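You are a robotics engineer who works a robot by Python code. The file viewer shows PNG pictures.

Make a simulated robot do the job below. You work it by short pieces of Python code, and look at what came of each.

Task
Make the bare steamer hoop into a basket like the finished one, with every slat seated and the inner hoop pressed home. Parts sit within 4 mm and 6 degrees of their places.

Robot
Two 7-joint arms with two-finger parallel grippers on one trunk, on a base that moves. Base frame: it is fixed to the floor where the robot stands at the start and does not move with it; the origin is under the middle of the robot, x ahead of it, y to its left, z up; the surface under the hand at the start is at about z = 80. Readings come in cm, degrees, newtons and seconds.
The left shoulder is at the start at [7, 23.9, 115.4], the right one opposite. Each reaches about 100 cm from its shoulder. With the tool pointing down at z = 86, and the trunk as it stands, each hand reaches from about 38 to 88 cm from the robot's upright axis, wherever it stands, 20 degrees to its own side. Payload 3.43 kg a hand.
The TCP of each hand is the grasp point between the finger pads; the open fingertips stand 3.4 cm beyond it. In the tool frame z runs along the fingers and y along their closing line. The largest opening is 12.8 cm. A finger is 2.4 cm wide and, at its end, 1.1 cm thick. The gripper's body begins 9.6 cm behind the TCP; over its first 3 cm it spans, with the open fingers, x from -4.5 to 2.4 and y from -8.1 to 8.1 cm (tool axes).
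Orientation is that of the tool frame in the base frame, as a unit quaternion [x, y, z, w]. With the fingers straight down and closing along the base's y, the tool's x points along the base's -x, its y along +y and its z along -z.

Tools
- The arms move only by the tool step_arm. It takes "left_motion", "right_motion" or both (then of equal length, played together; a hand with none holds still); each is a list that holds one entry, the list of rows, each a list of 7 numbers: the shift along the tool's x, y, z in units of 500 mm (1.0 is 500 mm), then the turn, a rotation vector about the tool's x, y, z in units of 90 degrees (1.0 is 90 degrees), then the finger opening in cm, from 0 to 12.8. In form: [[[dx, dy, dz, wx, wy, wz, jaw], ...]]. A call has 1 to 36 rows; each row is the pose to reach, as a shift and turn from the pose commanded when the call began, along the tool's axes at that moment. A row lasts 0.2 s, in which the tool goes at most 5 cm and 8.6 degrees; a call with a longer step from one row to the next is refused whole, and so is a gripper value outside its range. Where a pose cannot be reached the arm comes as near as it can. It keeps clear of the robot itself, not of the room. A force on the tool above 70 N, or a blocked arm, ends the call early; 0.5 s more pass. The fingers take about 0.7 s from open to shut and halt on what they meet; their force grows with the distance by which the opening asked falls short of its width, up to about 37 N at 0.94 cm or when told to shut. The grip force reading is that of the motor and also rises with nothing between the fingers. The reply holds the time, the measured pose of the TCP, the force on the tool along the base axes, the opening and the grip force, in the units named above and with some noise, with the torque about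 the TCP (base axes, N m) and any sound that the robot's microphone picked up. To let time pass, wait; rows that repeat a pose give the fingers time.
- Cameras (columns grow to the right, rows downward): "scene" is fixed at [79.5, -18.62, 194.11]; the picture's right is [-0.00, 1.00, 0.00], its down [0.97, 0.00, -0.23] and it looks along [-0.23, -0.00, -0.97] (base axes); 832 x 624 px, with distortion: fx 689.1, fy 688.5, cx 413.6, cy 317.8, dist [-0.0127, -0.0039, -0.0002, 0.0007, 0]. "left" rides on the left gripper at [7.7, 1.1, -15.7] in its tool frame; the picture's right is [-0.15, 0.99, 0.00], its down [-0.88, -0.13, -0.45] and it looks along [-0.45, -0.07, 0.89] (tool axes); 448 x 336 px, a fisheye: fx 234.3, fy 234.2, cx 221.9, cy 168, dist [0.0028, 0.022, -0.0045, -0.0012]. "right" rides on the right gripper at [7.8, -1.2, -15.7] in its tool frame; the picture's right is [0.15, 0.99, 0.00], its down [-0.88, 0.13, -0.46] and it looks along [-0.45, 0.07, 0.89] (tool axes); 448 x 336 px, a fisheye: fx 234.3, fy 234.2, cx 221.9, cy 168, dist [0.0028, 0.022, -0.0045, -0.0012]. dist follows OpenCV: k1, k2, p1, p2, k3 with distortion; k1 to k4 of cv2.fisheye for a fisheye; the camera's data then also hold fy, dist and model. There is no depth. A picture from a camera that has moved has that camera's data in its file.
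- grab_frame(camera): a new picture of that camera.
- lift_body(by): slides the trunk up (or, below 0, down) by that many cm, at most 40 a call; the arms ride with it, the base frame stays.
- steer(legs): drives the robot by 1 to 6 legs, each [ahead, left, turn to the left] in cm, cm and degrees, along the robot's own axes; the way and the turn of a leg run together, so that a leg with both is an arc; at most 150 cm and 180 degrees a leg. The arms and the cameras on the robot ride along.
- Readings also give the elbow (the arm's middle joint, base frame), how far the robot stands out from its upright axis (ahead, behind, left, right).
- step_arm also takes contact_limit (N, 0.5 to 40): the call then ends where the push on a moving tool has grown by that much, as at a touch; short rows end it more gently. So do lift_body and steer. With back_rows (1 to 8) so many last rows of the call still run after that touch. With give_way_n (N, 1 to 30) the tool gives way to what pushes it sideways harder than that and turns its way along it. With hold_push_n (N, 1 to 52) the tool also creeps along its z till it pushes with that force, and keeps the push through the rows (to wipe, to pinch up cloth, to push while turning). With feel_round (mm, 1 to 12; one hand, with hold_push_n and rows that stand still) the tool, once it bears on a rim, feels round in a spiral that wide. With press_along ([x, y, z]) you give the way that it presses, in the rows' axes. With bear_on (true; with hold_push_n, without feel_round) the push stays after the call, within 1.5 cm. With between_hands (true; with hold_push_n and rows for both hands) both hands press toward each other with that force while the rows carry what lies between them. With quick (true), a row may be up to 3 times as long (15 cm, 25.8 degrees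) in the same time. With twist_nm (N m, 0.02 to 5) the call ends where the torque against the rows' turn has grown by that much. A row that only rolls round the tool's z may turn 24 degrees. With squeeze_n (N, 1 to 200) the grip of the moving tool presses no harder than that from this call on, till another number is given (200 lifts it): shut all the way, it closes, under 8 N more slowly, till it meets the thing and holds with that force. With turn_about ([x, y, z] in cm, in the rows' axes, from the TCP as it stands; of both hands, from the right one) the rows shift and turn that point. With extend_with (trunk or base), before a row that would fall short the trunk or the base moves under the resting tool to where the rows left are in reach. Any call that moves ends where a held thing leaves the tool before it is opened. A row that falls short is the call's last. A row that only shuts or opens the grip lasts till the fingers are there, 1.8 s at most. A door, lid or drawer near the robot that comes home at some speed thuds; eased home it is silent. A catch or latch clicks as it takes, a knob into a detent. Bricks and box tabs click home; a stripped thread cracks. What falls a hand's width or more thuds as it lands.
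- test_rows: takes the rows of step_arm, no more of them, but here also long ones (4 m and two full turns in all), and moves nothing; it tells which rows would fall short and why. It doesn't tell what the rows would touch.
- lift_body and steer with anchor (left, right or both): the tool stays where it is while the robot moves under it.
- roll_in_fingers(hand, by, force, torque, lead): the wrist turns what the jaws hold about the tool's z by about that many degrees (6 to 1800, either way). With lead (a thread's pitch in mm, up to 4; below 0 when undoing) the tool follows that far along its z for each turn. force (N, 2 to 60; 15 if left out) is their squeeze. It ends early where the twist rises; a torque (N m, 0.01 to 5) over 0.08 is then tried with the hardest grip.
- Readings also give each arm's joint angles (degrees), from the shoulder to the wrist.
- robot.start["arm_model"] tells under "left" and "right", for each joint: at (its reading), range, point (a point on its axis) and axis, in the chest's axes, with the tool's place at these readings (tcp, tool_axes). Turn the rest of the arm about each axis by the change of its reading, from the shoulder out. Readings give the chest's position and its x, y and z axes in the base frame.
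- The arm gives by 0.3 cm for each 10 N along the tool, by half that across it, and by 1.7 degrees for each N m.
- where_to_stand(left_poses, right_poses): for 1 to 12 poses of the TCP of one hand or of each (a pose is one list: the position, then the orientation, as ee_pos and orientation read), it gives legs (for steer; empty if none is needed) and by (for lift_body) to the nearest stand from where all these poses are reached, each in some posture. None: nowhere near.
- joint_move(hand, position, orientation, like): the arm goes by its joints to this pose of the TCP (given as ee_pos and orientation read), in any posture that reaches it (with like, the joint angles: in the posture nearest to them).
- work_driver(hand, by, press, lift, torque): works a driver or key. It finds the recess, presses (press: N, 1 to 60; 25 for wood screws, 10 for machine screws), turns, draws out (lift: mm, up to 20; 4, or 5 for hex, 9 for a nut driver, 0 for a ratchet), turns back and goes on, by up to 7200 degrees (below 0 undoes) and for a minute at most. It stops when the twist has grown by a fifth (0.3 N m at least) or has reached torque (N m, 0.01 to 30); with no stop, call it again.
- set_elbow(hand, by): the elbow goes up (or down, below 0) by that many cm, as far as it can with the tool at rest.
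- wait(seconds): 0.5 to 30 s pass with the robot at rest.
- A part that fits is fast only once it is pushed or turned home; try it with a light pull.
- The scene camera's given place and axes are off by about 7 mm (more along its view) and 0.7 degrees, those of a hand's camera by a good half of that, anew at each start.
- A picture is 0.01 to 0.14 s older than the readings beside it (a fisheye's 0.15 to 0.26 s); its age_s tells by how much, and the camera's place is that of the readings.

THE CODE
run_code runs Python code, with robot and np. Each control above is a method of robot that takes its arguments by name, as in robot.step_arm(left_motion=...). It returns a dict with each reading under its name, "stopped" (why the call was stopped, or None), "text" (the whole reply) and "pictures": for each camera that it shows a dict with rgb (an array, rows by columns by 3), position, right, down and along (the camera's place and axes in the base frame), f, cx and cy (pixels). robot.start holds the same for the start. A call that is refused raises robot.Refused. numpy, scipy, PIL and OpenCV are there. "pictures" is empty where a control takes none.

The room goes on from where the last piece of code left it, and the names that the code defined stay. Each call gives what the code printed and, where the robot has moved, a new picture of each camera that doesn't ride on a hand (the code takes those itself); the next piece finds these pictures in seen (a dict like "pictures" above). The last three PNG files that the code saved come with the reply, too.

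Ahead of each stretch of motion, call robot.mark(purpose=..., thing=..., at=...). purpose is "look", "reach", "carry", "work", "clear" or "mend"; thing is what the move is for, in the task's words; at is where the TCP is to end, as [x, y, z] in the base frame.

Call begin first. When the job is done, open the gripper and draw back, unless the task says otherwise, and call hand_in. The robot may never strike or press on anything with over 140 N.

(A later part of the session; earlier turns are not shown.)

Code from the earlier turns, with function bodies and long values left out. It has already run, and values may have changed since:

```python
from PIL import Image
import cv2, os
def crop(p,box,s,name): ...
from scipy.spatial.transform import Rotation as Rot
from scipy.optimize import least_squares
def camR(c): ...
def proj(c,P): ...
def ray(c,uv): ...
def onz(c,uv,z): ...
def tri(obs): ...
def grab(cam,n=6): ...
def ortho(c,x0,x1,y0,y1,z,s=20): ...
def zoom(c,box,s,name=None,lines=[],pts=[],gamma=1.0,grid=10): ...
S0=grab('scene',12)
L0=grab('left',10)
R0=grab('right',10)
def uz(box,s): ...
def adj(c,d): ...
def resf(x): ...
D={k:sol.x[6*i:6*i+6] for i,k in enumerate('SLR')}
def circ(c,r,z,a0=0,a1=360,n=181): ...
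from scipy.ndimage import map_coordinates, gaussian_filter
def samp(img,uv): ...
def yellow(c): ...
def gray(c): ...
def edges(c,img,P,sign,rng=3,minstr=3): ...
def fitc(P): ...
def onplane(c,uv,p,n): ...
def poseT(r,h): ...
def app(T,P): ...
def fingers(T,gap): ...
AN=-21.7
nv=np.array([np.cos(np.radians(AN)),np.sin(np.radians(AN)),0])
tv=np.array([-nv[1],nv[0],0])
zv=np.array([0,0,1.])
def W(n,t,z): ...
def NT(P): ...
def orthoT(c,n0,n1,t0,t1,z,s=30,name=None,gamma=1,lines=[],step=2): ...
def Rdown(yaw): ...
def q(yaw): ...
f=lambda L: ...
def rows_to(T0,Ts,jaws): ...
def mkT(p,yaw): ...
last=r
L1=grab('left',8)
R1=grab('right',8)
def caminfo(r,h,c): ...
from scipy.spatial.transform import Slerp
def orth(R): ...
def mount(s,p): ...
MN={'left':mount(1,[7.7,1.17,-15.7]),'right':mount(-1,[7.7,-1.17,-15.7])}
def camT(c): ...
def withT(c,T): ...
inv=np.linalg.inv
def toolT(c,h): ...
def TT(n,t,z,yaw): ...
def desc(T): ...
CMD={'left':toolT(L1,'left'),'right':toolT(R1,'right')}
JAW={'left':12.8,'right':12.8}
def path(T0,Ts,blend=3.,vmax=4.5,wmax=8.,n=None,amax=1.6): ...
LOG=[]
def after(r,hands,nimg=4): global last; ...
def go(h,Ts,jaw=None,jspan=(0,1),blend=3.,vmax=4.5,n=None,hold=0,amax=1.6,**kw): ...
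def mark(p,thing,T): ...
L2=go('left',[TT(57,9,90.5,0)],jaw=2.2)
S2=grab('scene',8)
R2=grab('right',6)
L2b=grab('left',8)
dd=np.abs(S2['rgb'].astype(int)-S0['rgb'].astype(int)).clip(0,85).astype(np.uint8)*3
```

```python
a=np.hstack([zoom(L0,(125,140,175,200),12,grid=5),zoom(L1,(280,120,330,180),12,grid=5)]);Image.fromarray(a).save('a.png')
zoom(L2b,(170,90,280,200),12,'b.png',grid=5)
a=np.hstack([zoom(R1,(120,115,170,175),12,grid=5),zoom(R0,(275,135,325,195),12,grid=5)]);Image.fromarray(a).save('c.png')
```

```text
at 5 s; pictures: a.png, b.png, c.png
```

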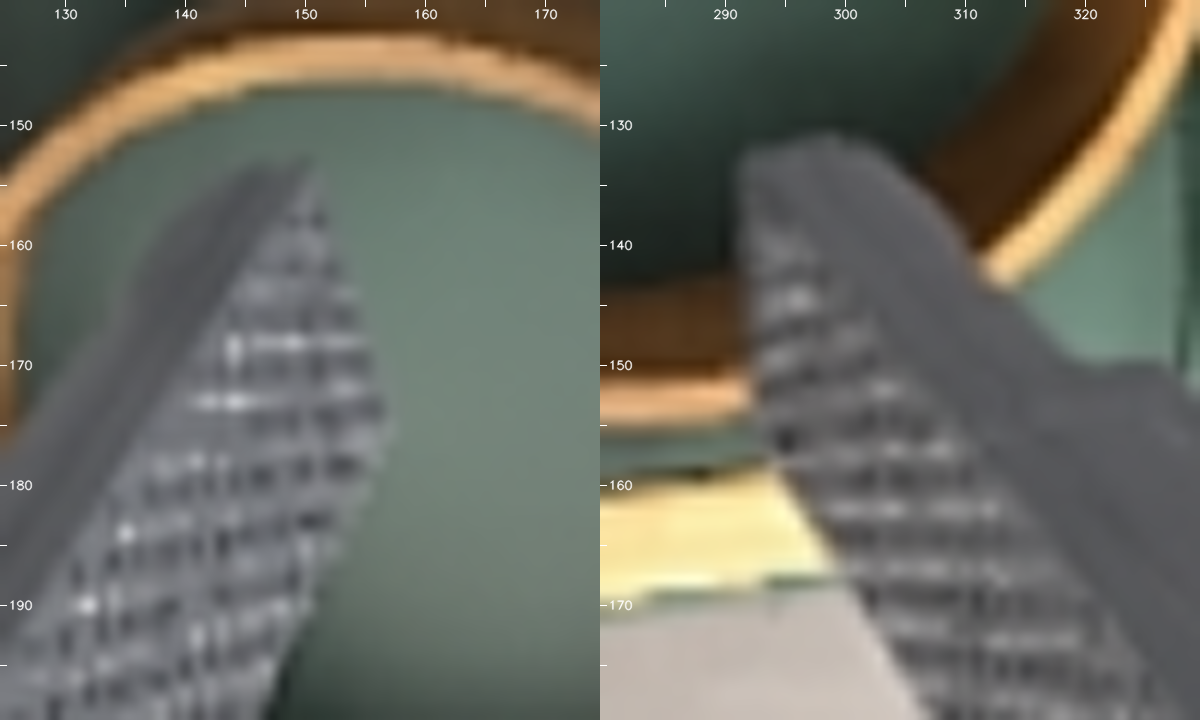

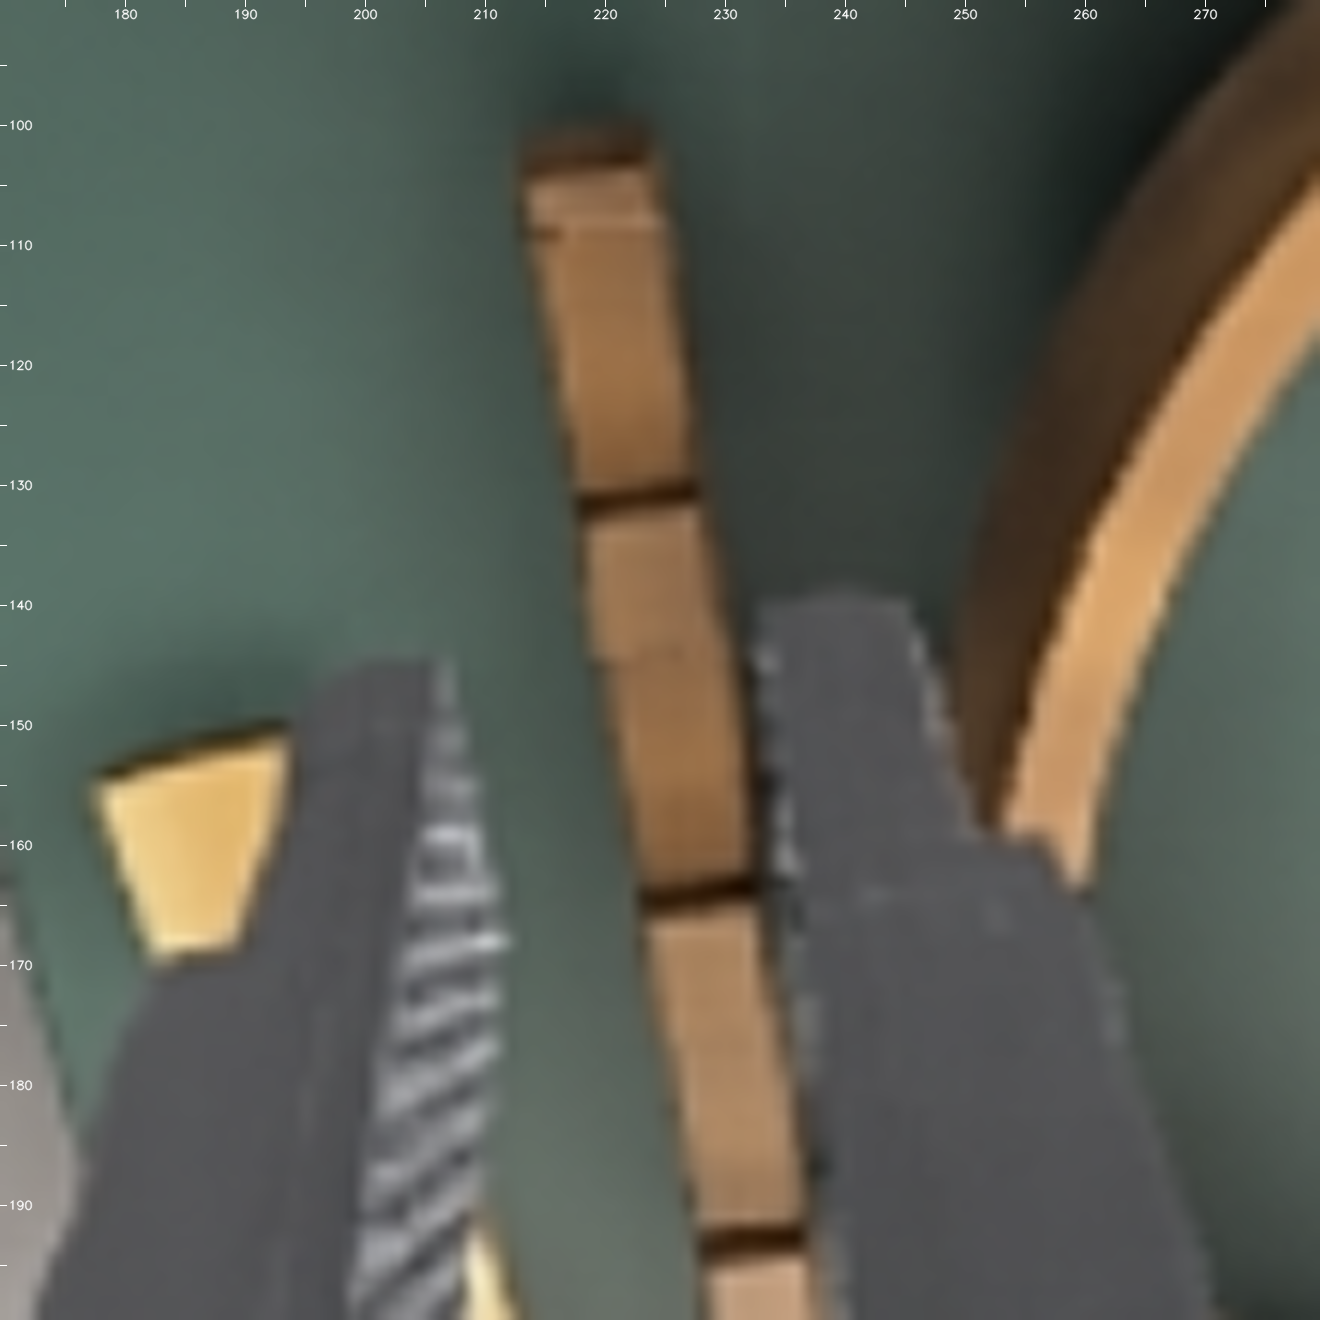

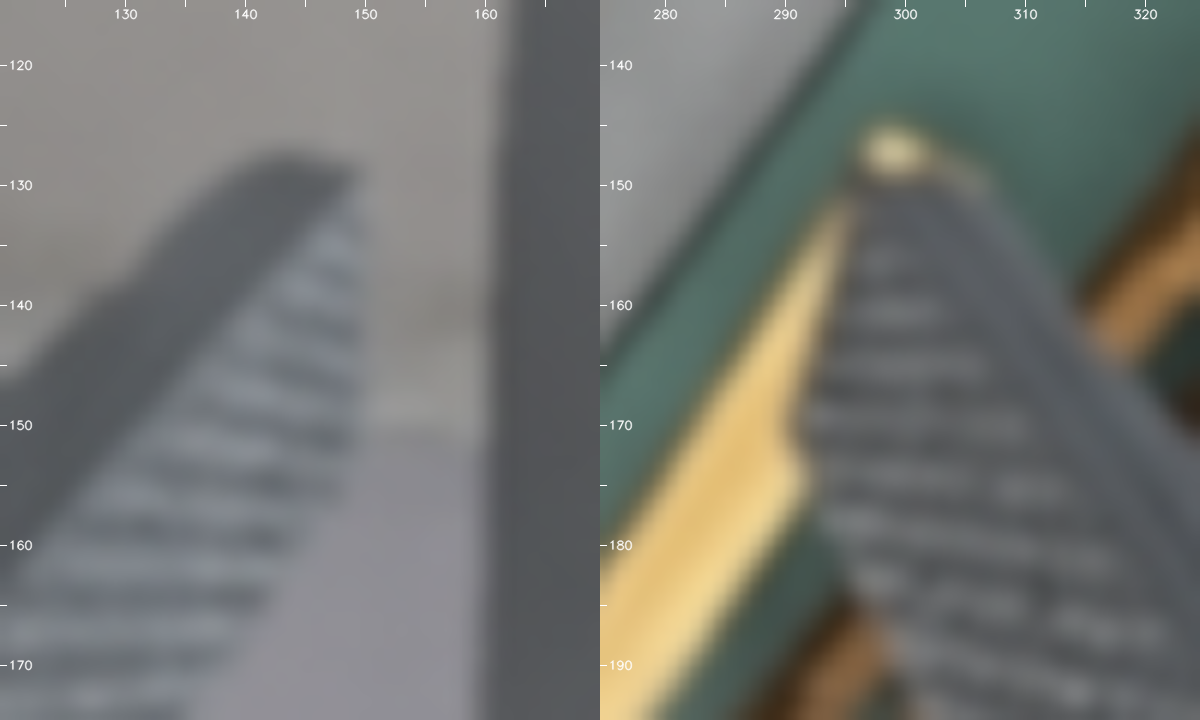

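```python
PAR={}
def setp(k,v): PAR[k]=np.atleast_1d(np.array(v,float))
setp('cS',D['S']);setp('cleft',D['L']);setp('cright',D['R'])
for k in('S','left','right'): setp('b'+k,0)
setp('zs',81.41);setp('zsB',82.28);setp('w',2.4);setp('zm',80.7);setp('zt',80.3);setp('pad',1.13)
# slats: centre n,t, yaw of the long axis (u); v = left of u ; half lengths at v=-w/2 and v=+w/2
setp('lg',[69.55,5.38,4.8]);setp('mA',[79.97,20.15,89.4]);setp('mB',[63.7,45.2,.5]);setp('sA',[66.55,36.45,1.2]);setp('sB',[80.25,40.62,90])
setp('hl',[10.8,10.8]);setp('hm',[9.5,10.5]);setp('hs',[5.85,8.45])
setp('bA',[63.08,9.0,0]);setp('bB',[65.65,39.95,-1.]);setp('bar',[9.9,.6,82.3,81.7])
setp('H',[62.35,-15.8]);setp('Hd',[11.9,11.1,86.1,9.5]);setp('I0',[64.5,21.5]);setp('I1',[61.9,22.2]);setp('Id',[10.9,10.1,85.4])
setp('mat',[50.4,81.9,1.95,49.5,0])
def frame(p):
    a=np.radians(p[2]); u=np.cos(a)*nv+np.sin(a)*tv; v=-np.sin(a)*nv+np.cos(a)*tv; return W(p[0],p[1],0),u,v
def seg(A,B,N,m,trim=.25):
    L=np.linalg.norm(B-A); s=np.linspace(trim/L,1-trim/L,m)[:,None]
    return A+(B-A)*s,np.tile((B-A)/L,(m,1)),np.tile(N,(m,1))
def cat(L): return [np.vstack(x) for x in zip(*L)]
def slatgeo(c,u,v,h,w):
    o=[seg(c-h[0]*u-w/2*v,c+h[0]*u-w/2*v,-v,24,.5),seg(c-h[1]*u+w/2*v,c+h[1]*u+w/2*v,v,24,.8)]
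    for s in(-1,1):
        A=c+s*h[0]*u-w/2*v;B=c+s*h[1]*u+w/2*v;N=s*u*w-v*(h[1]-h[0]);o.append(seg(A,B,N/np.linalg.norm(N),7,.4))
    return cat(o)
def f_slat(k,zk=None):
    def f(p):
        c,u,v=frame(p[k]); z=p[zk or ('zsB' if k=='sB' else 'zs')][0]
        return slatgeo(c+z*zv,u,v,p['h'+k[0]],p['w'][0])
    return dict(f=f,ch='R',vis='all',k=k)
def bargeo(c,u,v,up,h,w,zt,zn):
    o=[]
    for s in(-1,1):
        for x in(-6,-2,2,6): o.append(seg(c+(x-.6)*u+s*w*v+zt*up,c+(x+.6)*u+s*w*v+zt*up,s*v,3))
        for x in(-8,-4,0,4,8): o.append(seg(c+(x-.8)*u+s*w*v+zn*up,c+(x+.8)*u+s*w*v+zn*up,s*v,3))
        o.append(seg(c+s*h*u-w*v+zt*up,c+s*h*u+w*v+zt*up,s*u,6))
    return cat(o)
def f_bar(k,dz=None):
    def f(p):
        c,u,v=frame(p[k]); d=p[dz][0] if dz else 0
        return bargeo(c+d*zv,u,v,zv,*p['bar'])
    return dict(f=f,ch='R',vis='nearback',k=k)
def f_ring(k,dk,ri,zf,sgn,vis):
    def f(p):
        a=np.radians(np.arange(0,360,5.))[:,None]; e=np.cos(a)*nv+np.sin(a)*tv
        return W(*p[k][:2],zf(p))+p[dk][ri]*e,np.cross(zv,e),sgn*e
    return dict(f=f,ch='Y',vis=vis,k=k)
def f_hoop(k): return [f_ring(k,'Hd',0,lambda p:p['Hd'][2],1,'back'),f_ring(k,'Hd',1,lambda p:p['Hd'][2],-1,'farback')]
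def f_inner(k): return [f_ring(k,'Id',0,lambda p:p['Id'][2],1,'back'),f_ring(k,'Id',1,lambda p:p['Id'][2],-1,'back'),f_ring(k,'Id',1,lambda p:p['zm'][0],-1,'front')]
def camof(im,p=None):
    p=p or PAR; c=adj(im['c'],p['c'+im['cam']])
    if im.get('d'): c=adj(c,p[im['d']])
    return c
def cal(c,cam): return adj(c,PAR['c'+cam])
def handmask(c,h,gap,grow=.35):
    m=np.zeros(c['rgb'].shape[:2],np.uint8); cc=cal(c,h); T=toolT(c,h)
    for s in(-1,1):
        for z0,z1,th in((-.6,3.4,1.25),(-9.6,-.6,1.7)):
            B=[[x,s*y,z] for x in(-1.2-grow,1.2+grow) for y in(gap/2-grow,gap/2+th+grow) for z in(z0,z1)]
            cv2.fillConvexPoly(m,cv2.convexHull(proj(cc,app(T,B)).round().astype(np.int32)),1)
    poly={'left':[(45,336),(50,240),(160,238),(260,226),(375,204),(410,215),(440,290),(440,336)],'right':[(0,336),(0,280),(45,200),(150,222),(260,234),(395,236),(415,300),(415,336)]}[h]
    cv2.fillPoly(m,[np.array(poly,np.int32)],1); return m
def hidden(P,C,cyls):
    s=np.linspace(.25,14,90)[None,:,None]; d=C-P; d/=np.linalg.norm(d,axis=1)[:,None]; Q=P[:,None]+d[:,None]*s; o=np.zeros(len(P),bool)
    for cen,r0,r1,zt in cyls:
        r=np.linalg.norm(Q[...,:2]-cen[:2],axis=-1); o|=((r>r0-.3)&(r<r1+.3)&(Q[...,2]<zt)&(s[...,0]>1.2)).any(1)
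    return o
def match(im,rng=3):
    c=camof(im); rgb=c['rgb'].astype(float)
    CH={'R':gaussian_filter(rgb[...,0],.5),'Y':gaussian_filter(rgb[...,0]-rgb[...,2],.5),'G':gaussian_filter(rgb.mean(-1),.5)}
    cyl=[(W(*PAR[k][:2],0),PAR[k[0]+'d'][1],PAR[k[0]+'d'][0],PAR[k[0]+'d'][2]) for k in im.get('cyl',[])]
    im['m']=[]; Hh,Ww=rgb.shape[:2]
    for ft in im['feats']:
        P,Tn,N=ft['f'](PAR); uv=proj(c,P); t=proj(c,P+.05*Tn)-uv; t/=np.linalg.norm(t,axis=1)[:,None]
        n=np.stack([-t[:,1],t[:,0]],-1); n*=np.sign(((proj(c,P+.05*N)-uv)*n).sum(1))[:,None]
        d=c['position']-P; dn=(d*N).sum(1)/np.abs(d[:,2])
        ok={'all':dn<9,'back':dn<-.04,'farback':dn<-.4,'nearback':dn<.17,'front':dn>.15}[ft['vis']]
        ok&=(uv[:,0]>5)&(uv[:,0]<Ww-5)&(uv[:,1]>5)&(uv[:,1]<Hh-5)&(-d@c['along']>0)
        ok&=~hidden(P,c['position'],cyl)
        if 'mask' in im: ok&=samp(im['mask'].astype(float),uv)<.01
        s=np.arange(-rng,rng+.01,.05); Q=uv[:,None]+n[:,None]*s[None,:,None]; I=CH[ft['ch']]
        sm=lambda Q:map_coordinates(I,[Q[...,1],Q[...,0]],order=3,mode='nearest')
        g=sm(Q-.6*n[:,None])-sm(Q+.6*n[:,None]); i=g.argmax(1); ok&=(i>0)&(i<len(s)-1)&(g.max(1)>8)
        im['m'].append((ft,np.where(ok)[0],Q[np.arange(len(i)),i][ok],n[ok]))
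FP={'left':[((1,-6.4),(150.6,152.5)),((-1,-6.4),(157.3,175.)),((1,6.4),(291.,132.3)),((-1,6.4),(292.2,156.2)),((1,-1.105),(207.,144.3)),((-1,-1.105),(211.7,168.3)),((1,1.105),(232.3,140.))],
    'right':[((1,-6.4),(150.2,128.2)),((-1,-6.4),(149.7,152.5)),((1,6.4),(295.8,148.8)),((-1,6.4),(290.2,171.))]}
CT={'left':withT(L0,MN['left']),'right':withT(R0,MN['right'])}
setp('oleft',[0,0,0]);setp('oright',[0,0,0])
def fres(p,h):
    c=adj(CT[h],p['c'+h]); P=np.array([[a*p['pad'][0],y,3.4] for (a,y),_ in FP[h]])+p['o'+h]
    return (proj(c,P)-np.array([uv for _,uv in FP[h]])).ravel()
def imres(im,p,cache):
    c=camof(im,p); Ps=[];Us=[];Ns=[]
    for ft,idx,uv,n in im['m']:
        if len(idx)==0: continue
        if id(ft) not in cache: cache[id(ft)]=ft['f'](p)[0]
        Ps.append(cache[id(ft)][idx]);Us.append(uv);Ns.append(n)
    if not Ps: return np.zeros(0)
    return ((proj(c,np.vstack(Ps))-np.vstack(Us))*np.vstack(Ns)).sum(1)+p['b'+im['cam']][0]
PRI={'cS':(0,[.5,.5,.8,.5,.5,.5]),'cleft':(0,.3),'cright':(0,.3),'oleft':(0,.06),'oright':(0,.06)}
def solve(ims,keys,iters=(3,2,1.5),fing=True,sig=.5,verbose=True):
    for rng in iters:
        for im in ims: match(im,rng)
        x0=np.concatenate([PAR[k] for k in keys]); sp=np.cumsum([len(PAR[k]) for k in keys])[:-1]
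        def F(x):
            p=dict(PAR); p.update(zip(keys,np.split(x,sp))); cache={}
            r=np.concatenate([imres(im,p,cache) for im in ims]); r=np.sign(r)*np.sqrt(np.log1p((r/.4)**2))*.4/sig
            o=[r,(x-x0)*.3]
            if fing: o+=[fres(p,'left')/.3,fres(p,'right')/.4]
            o+=[(p[k]-PRI[k][0])/np.array(PRI[k][1]) for k in keys if k in PRI]
            return np.concatenate(o)
        s=least_squares(F,x0,max_nfev=12,diff_step=None); PAR.update(zip(keys,np.split(s.x,sp)))
    sd=np.split(np.sqrt(np.diag(inv(s.jac.T@s.jac))),sp)
    if verbose:
        for k,e in zip(keys,sd): print(k,PAR[k],'+-',e)
        print('rms',[(len(r),round(float(np.median(np.abs(r))*1.48),2)) for r in [imres(im,PAR,{}) for im in ims]])
def show(im,box,s,name=None,gamma=1):
    c=camof(im); o=zoom(c,box,s,gamma=gamma)
    f=lambda uv:tuple(int(v) for v in (((np.asarray(uv)-box[:2]+.5)*s-.5)*16))
    for ft,idx,uv,n in im['m']:
        for u in proj(c,ft['f'](PAR)[0]): cv2.circle(o,f(u),20,(0,0,255),-1,cv2.LINE_AA,4)
        for u in uv: cv2.circle(o,f(u),16,(255,0,0),-1,cv2.LINE_AA,4)
    if name: Image.fromarray(o).save(name)
    return o
FT={k:[f_slat(k)] for k in('lg','mA','mB','sA','sB')}; FT.update({k:[f_bar(k)] for k in('bA','bB')})
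FT['H']=f_hoop('H');FT['I0']=f_inner('I0');FT['I1']=f_inner('I1')
def mkim(c,cam,objs,gap=None,d=None):
    im=dict(c=c,cam=cam,feats=sum([FT[k] for k in objs],[]),cyl=[k for k in objs if k[0] in 'HI'])
    if cam!='S': im['mask']=handmask(c,cam,gap)
    if d: im['d']=d; setp(d,np.zeros(6)); PRI[d]=(0,[.02]*3+[.03]*3)
    return im
O0=['lg','mA','mB','sA','sB','bA','bB','H','I0'];O1=O0[:-1]+['I1']
for h in('left','right'):
    s=least_squares(lambda x:np.r_[fres({**PAR,'c'+h:x},h)/.3,(x-PAR['c'+h])/.2],PAR['c'+h]);setp('c'+h,s.x);print(s.x,s.fun)
IM=[mkim(S0,'S',O0),mkim(L0,'left',O0,12.8,'d0'),mkim(L1,'left',O0,12.8,'d1'),mkim(L2b,'left',O1,2.2,'d2'),mkim(R0,'right',O0,12.8,'d3'),mkim(R1,'right',O0,12.8,'d4'),mkim(S2,'S',['I1','H'])]
KEYS=['cS','cleft','cright','oleft','oright','bS','bleft','bright','zs','zsB','zm','w','pad','lg','mA','mB','sA','sB','hl','hm','hs','bA','bB','bar','H','Hd','I0','I1','Id']
import time;t0=time.time()
solve(IM,KEYS,iters=(4,3,2,1.5));print(time.time()-t0)
print(fres(PAR,'left'),fres(PAR,'right'))
show(IM[3],(0,40,448,260),3.5,'a.png');show(IM[0],(220,220,710,590),3,'b.png');show(IM[2],(50,20,400,200),4.3,'c.png');
```

```text
[ 0.05 -0.39 -0.27  0.37 -0.15  0.32] [ 0.11  2.23 -0.71 -1.1   1.28  1.64 -0.   -0.83  0.41 -0.22 -0.57 -4.12 -0.5   2.    0.45 -1.55  0.5   1.29  0.02  0.95]
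[ 0.05 -0.17  0.49  0.1  -0.27  0.03] [ 0.24  0.54 -0.03 -0.21  1.51 -0.65 -1.71  0.12  0.24 -1.32  0.65  0.57  0.03 -0.24]
cS [ 0.62  0.06  0.35  0.02 -0.91 -0.02] +- [0.21 0.3  0.09 0.15 0.1  0.06]
cleft [-0.09 -0.63 -0.29 -0.32 -0.12  0.32] +- [0.04 0.04 0.06 0.04 0.03 0.04]
cright [ 0.27 -0.22  0.45 -0.2  -0.44  0.33] +- [0.05 0.06 0.06 0.07 0.06 0.04]
oleft [-0.01 -0.13  0.01] +- [0.04 0.04 0.05]
oright [-0.02  0.15 -0.03] +- [0.04 0.04 0.05]
bS [0.33] +- [0.1]
bleft [0.2] +- [0.06]
bright [0.36] +- [0.05]
zs [81.48] +- [0.06]
zsB [82.27] +- [0.07]
zm [80.99] +- [0.07]
w [2.3] +- [0.03]
pad [1.17] +- [0.01]
lg [69.43  5.37  4.77] +- [0.05 0.05 0.09]
mA [79.84 20.07 89.21] +- [0.06 0.06 0.11]
mB [63.73 45.1   0.18] +- [0.07 0.06 0.11]
sA [66.52 36.34  0.94] +- [0.07 0.05 0.13]
sB [80.18 40.43 89.84] +- [0.07 0.07 0.15]
hl [10.74 10.73] +- [0.04 0.05]
hm [ 9.52 10.43] +- [0.03 0.04]
hs [5.94 8.54] +- [0.05 0.06]
bA [63.12  9.05 -0.28] +- [0.05 0.04 0.1 ]
bB [65.75 39.7  -1.44] +- [0.07 0.06 0.14]
bar [ 9.72  0.5  82.78 82.29] +- [0.02 0.01 0.07 0.07]
H [ 62.17 -15.78] +- [0.04 0.04]
Hd [11.79 11.08 85.9   9.5 ] +- [0.02 0.03 0.07 3.33]
I0 [64.42 21.46] +- [0.05 0.05]
I1 [61.5  22.21] +- [0.05 0.05]
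Id [10.8  10.11 85.54] +- [0.02 0.02 0.07]
rms [(522, 0.12), (363, 0.22), (477, 0.15), (222, 0.22), (227, 0.21), (261, 0.23), (90, 0.12)]
15.989923477172852
[-0.02  0.34  0.04 -0.    0.42  0.24 -0.02  0.24  0.08 -0.37 -0.04 -0.83 -0.17  0.31] [-0.13  0.15 -0.03  0.73  0.32 -1.07 -0.76 -0.03]
at 5 s; pictures: a.png, b.png, c.png
```

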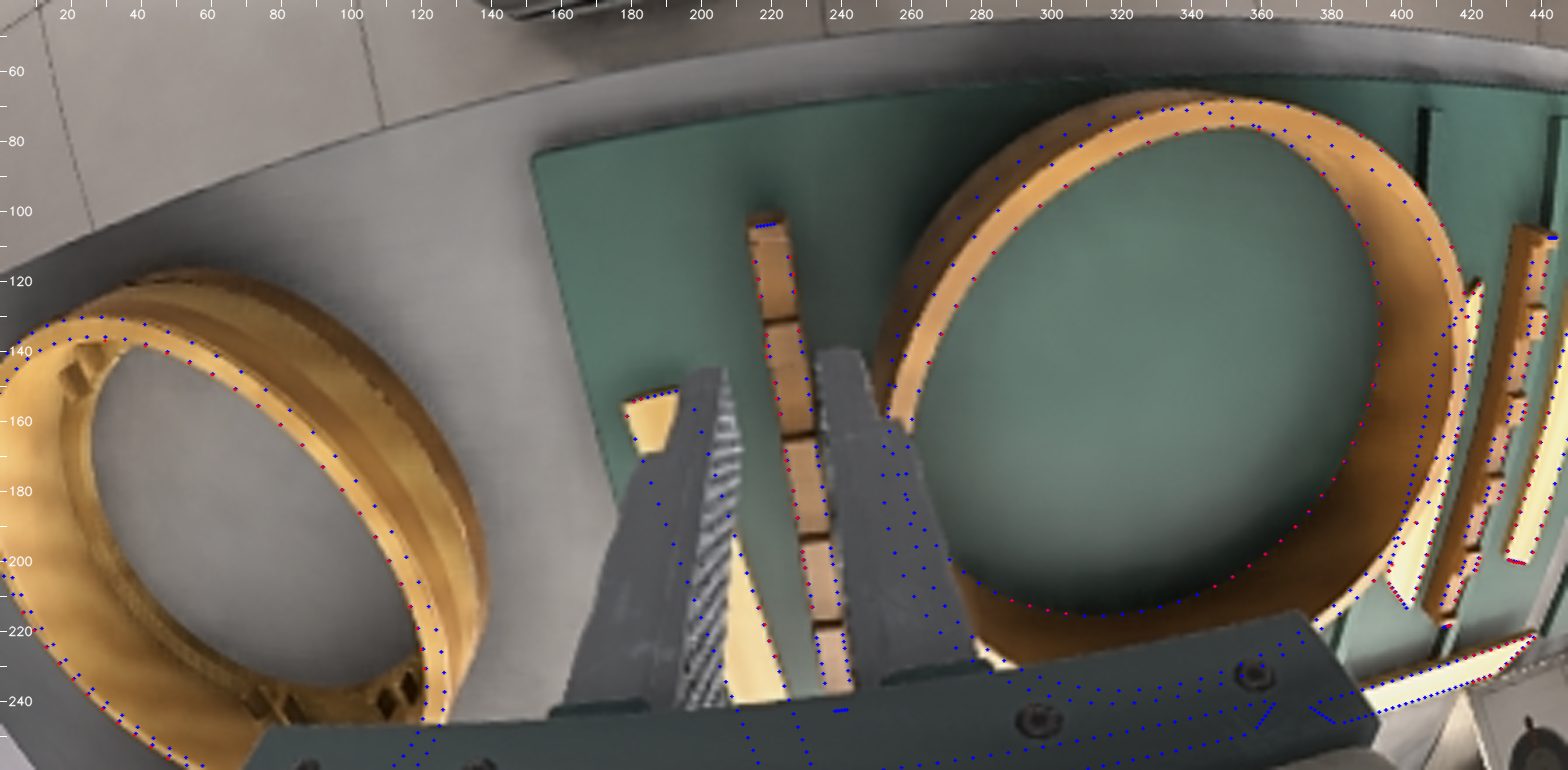

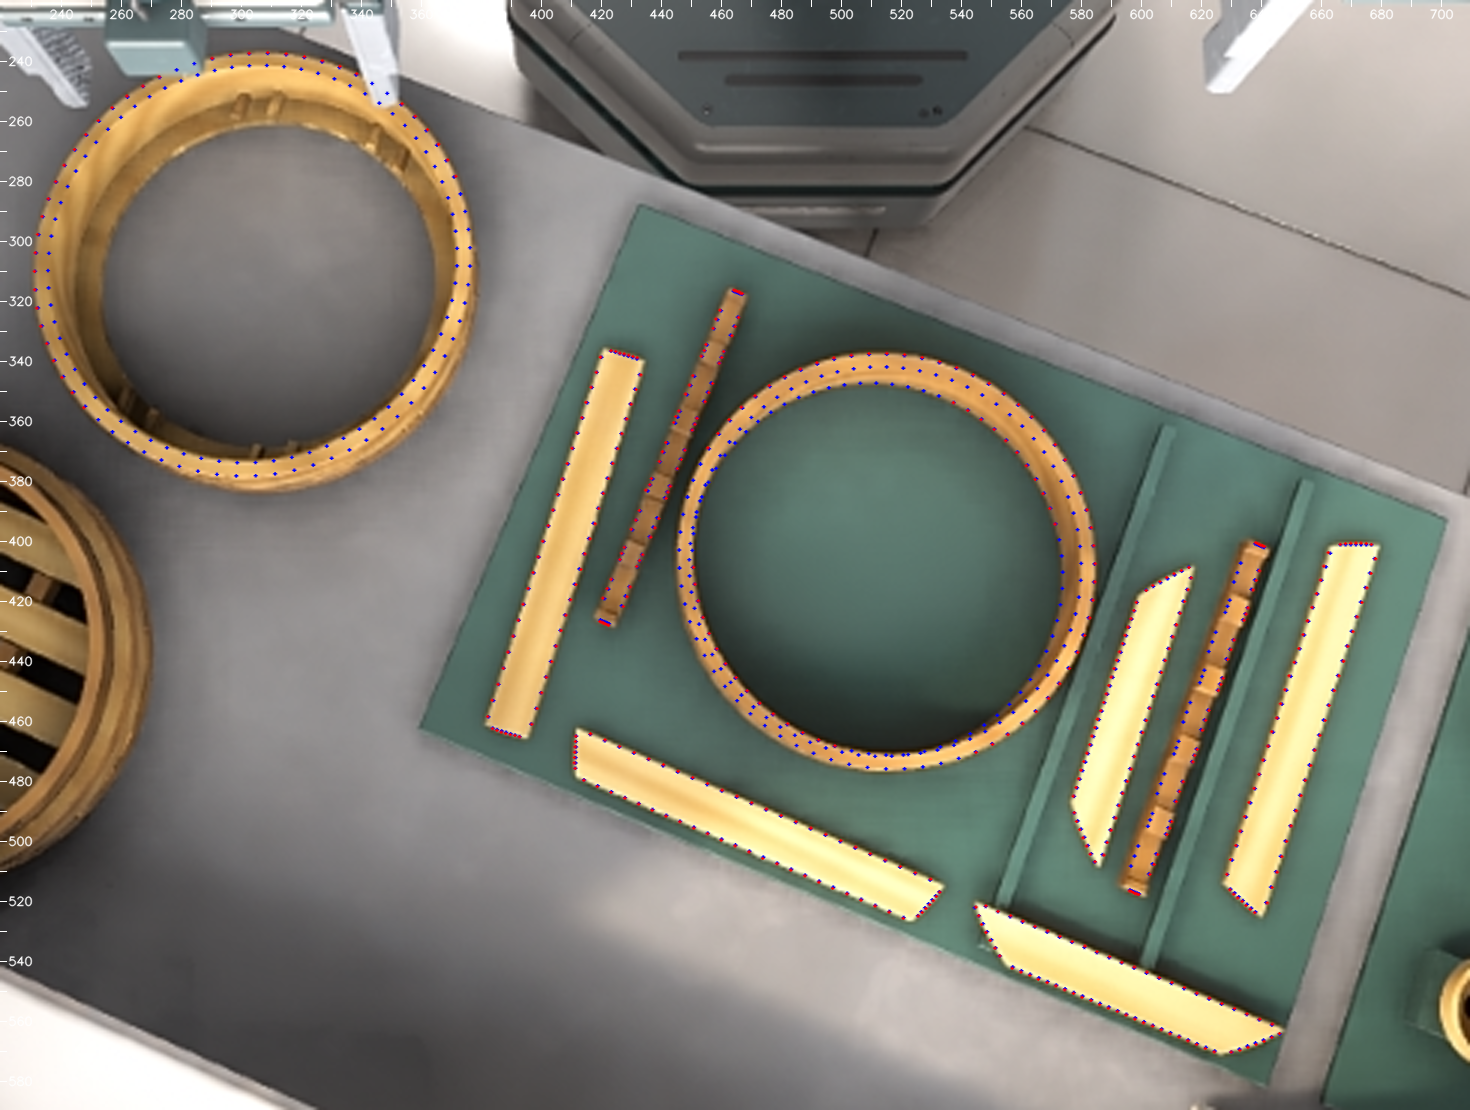

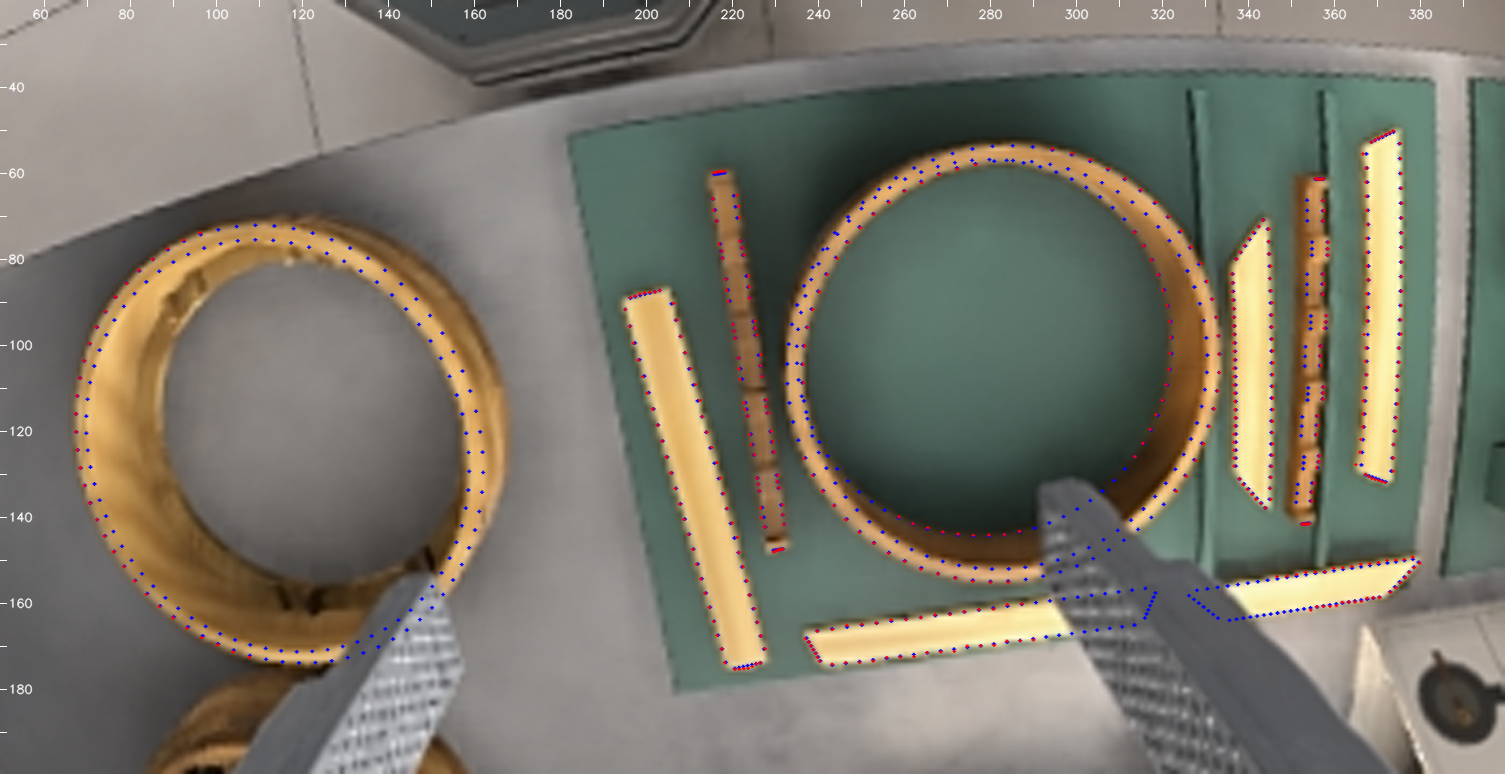

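```python
def grip(h,jaw,**kw):
    r=robot.step_arm(**{h+'_motion':[[[0,0,0,0,0,0,float(jaw)]]]},**kw); JAW[h]=jaw
    return after(r,[h])[h]
L3=go('left',[TT(57.0,9.1,84.85,-0.2)],jaw=1.9,jspan=(0,.3),amax=1.0)
assert not last['stopped'] and np.linalg.norm(last['left_wrist_force'])<3
L4=grip('left',0,squeeze_n=25)
Image.fromarray(np.hstack([zoom(L3,(150,60,300,250),5),zoom(L4,(150,60,300,250),5)])).save('a.png')
```

```text
left cmd  [57.    9.1  84.85 -0.2   0.   -0.  ]
     read [57.04  9.09 84.95 -0.2  -0.02  0.11]
     cam  [57.05  9.08 85.02 -0.25 -0.11  0.15]
     F [0.07 0.35 0.2 ] M [-0.02  0.01  0.01] gap 1.91 grip 0.1 q [82.9, 38.2, -93.2, 127.6, -99.2, 87.2, -90.2]
t 6.4 stopped: None ["left joints allow a turn about the tool's z of: [80.0, -270.0]"]
left cmd  [57.    9.1  84.85 -0.2   0.   -0.  ]
     read [57.02  9.11 84.96 -0.2   0.11  0.02]
     cam  [57.01  9.15 85.01 -0.24  0.1   0.01]
     F [-0.46 -0.18 -0.3 ] M [-0.05  0.04  0.  ] gap 1.12 grip 24.0 q [83.0, 38.2, -93.2, 127.6, -99.1, 87.3, -90.2]
t 7.4 stopped: None ["left joints allow a turn about the tool's z of: [80.0, -270.0]"]
at 7 s; pictures: scene, a.png
```

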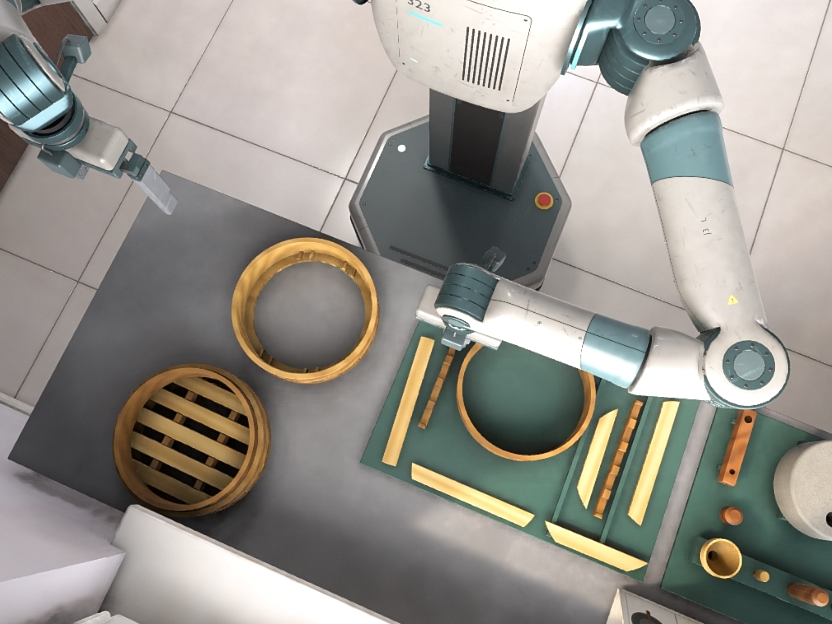

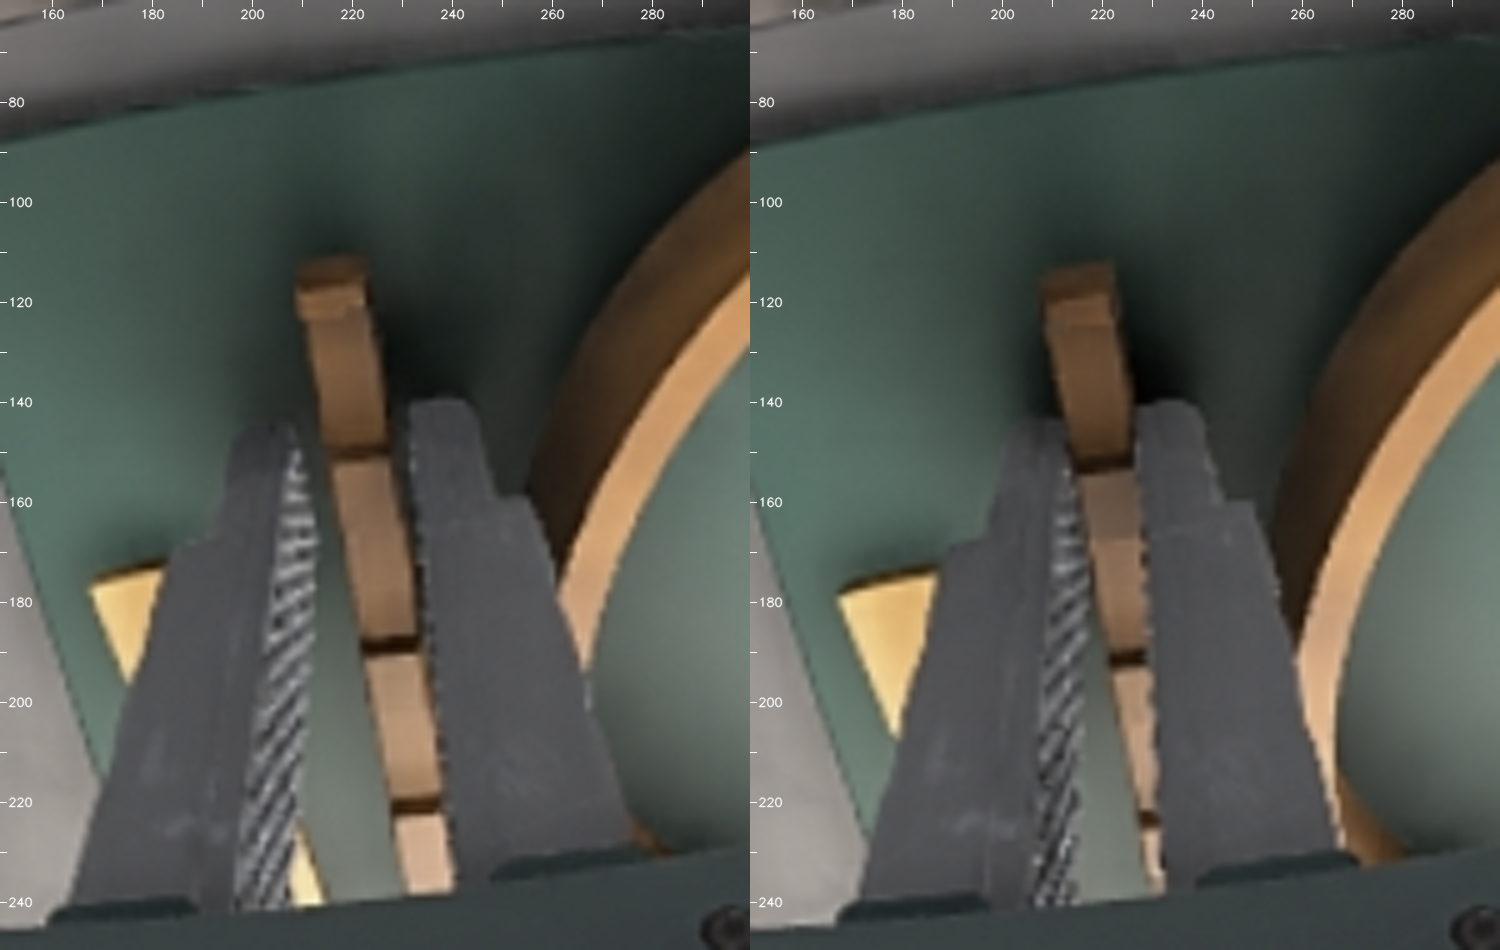

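```python
S4=grab('scene',4)
mark('carry','first cross bar',TT(56.35,-20.1,85.3,3.8))
L5=go('left',[TT(57.0,8.9,93.5,-0.2),TT(56.35,-20.1,93.5,3.8),TT(56.35,-20.1,91.0,3.8)],blend=3,amax=1.2)
S5=grab('scene',8);R5=grab('right',6)
zoom(L5,(100,40,380,260),5.4,'a.png',gamma=.7)
zoom(R5,(270,60,448,220),7,'b.png',gamma=.7)
orthoT(cal(S5,'S'),49,76,-29,-2,82,40,'c.png',gamma=.7);
```

```text
left cmd  [ 56.35 -20.1   91.     3.8   -0.    -0.  ]
     read [ 56.46 -19.99  91.09   3.87   0.11   0.03]
     cam  [ 56.44 -20.15  91.09   3.8    0.07   0.02]
     F [ 0.65  0.26 -0.2 ] M [-0.01  0.02  0.01] gap 1.12 grip 24.7 q [89.0, -2.5, -89.7, 100.4, -91.1, 90.4, -72.9]
t 11.1 stopped: None ["left joints allow a turn about the tool's z of: [90.0, -240.0]"]
at 11 s; pictures: scene, a.png, b.png, c.png
```

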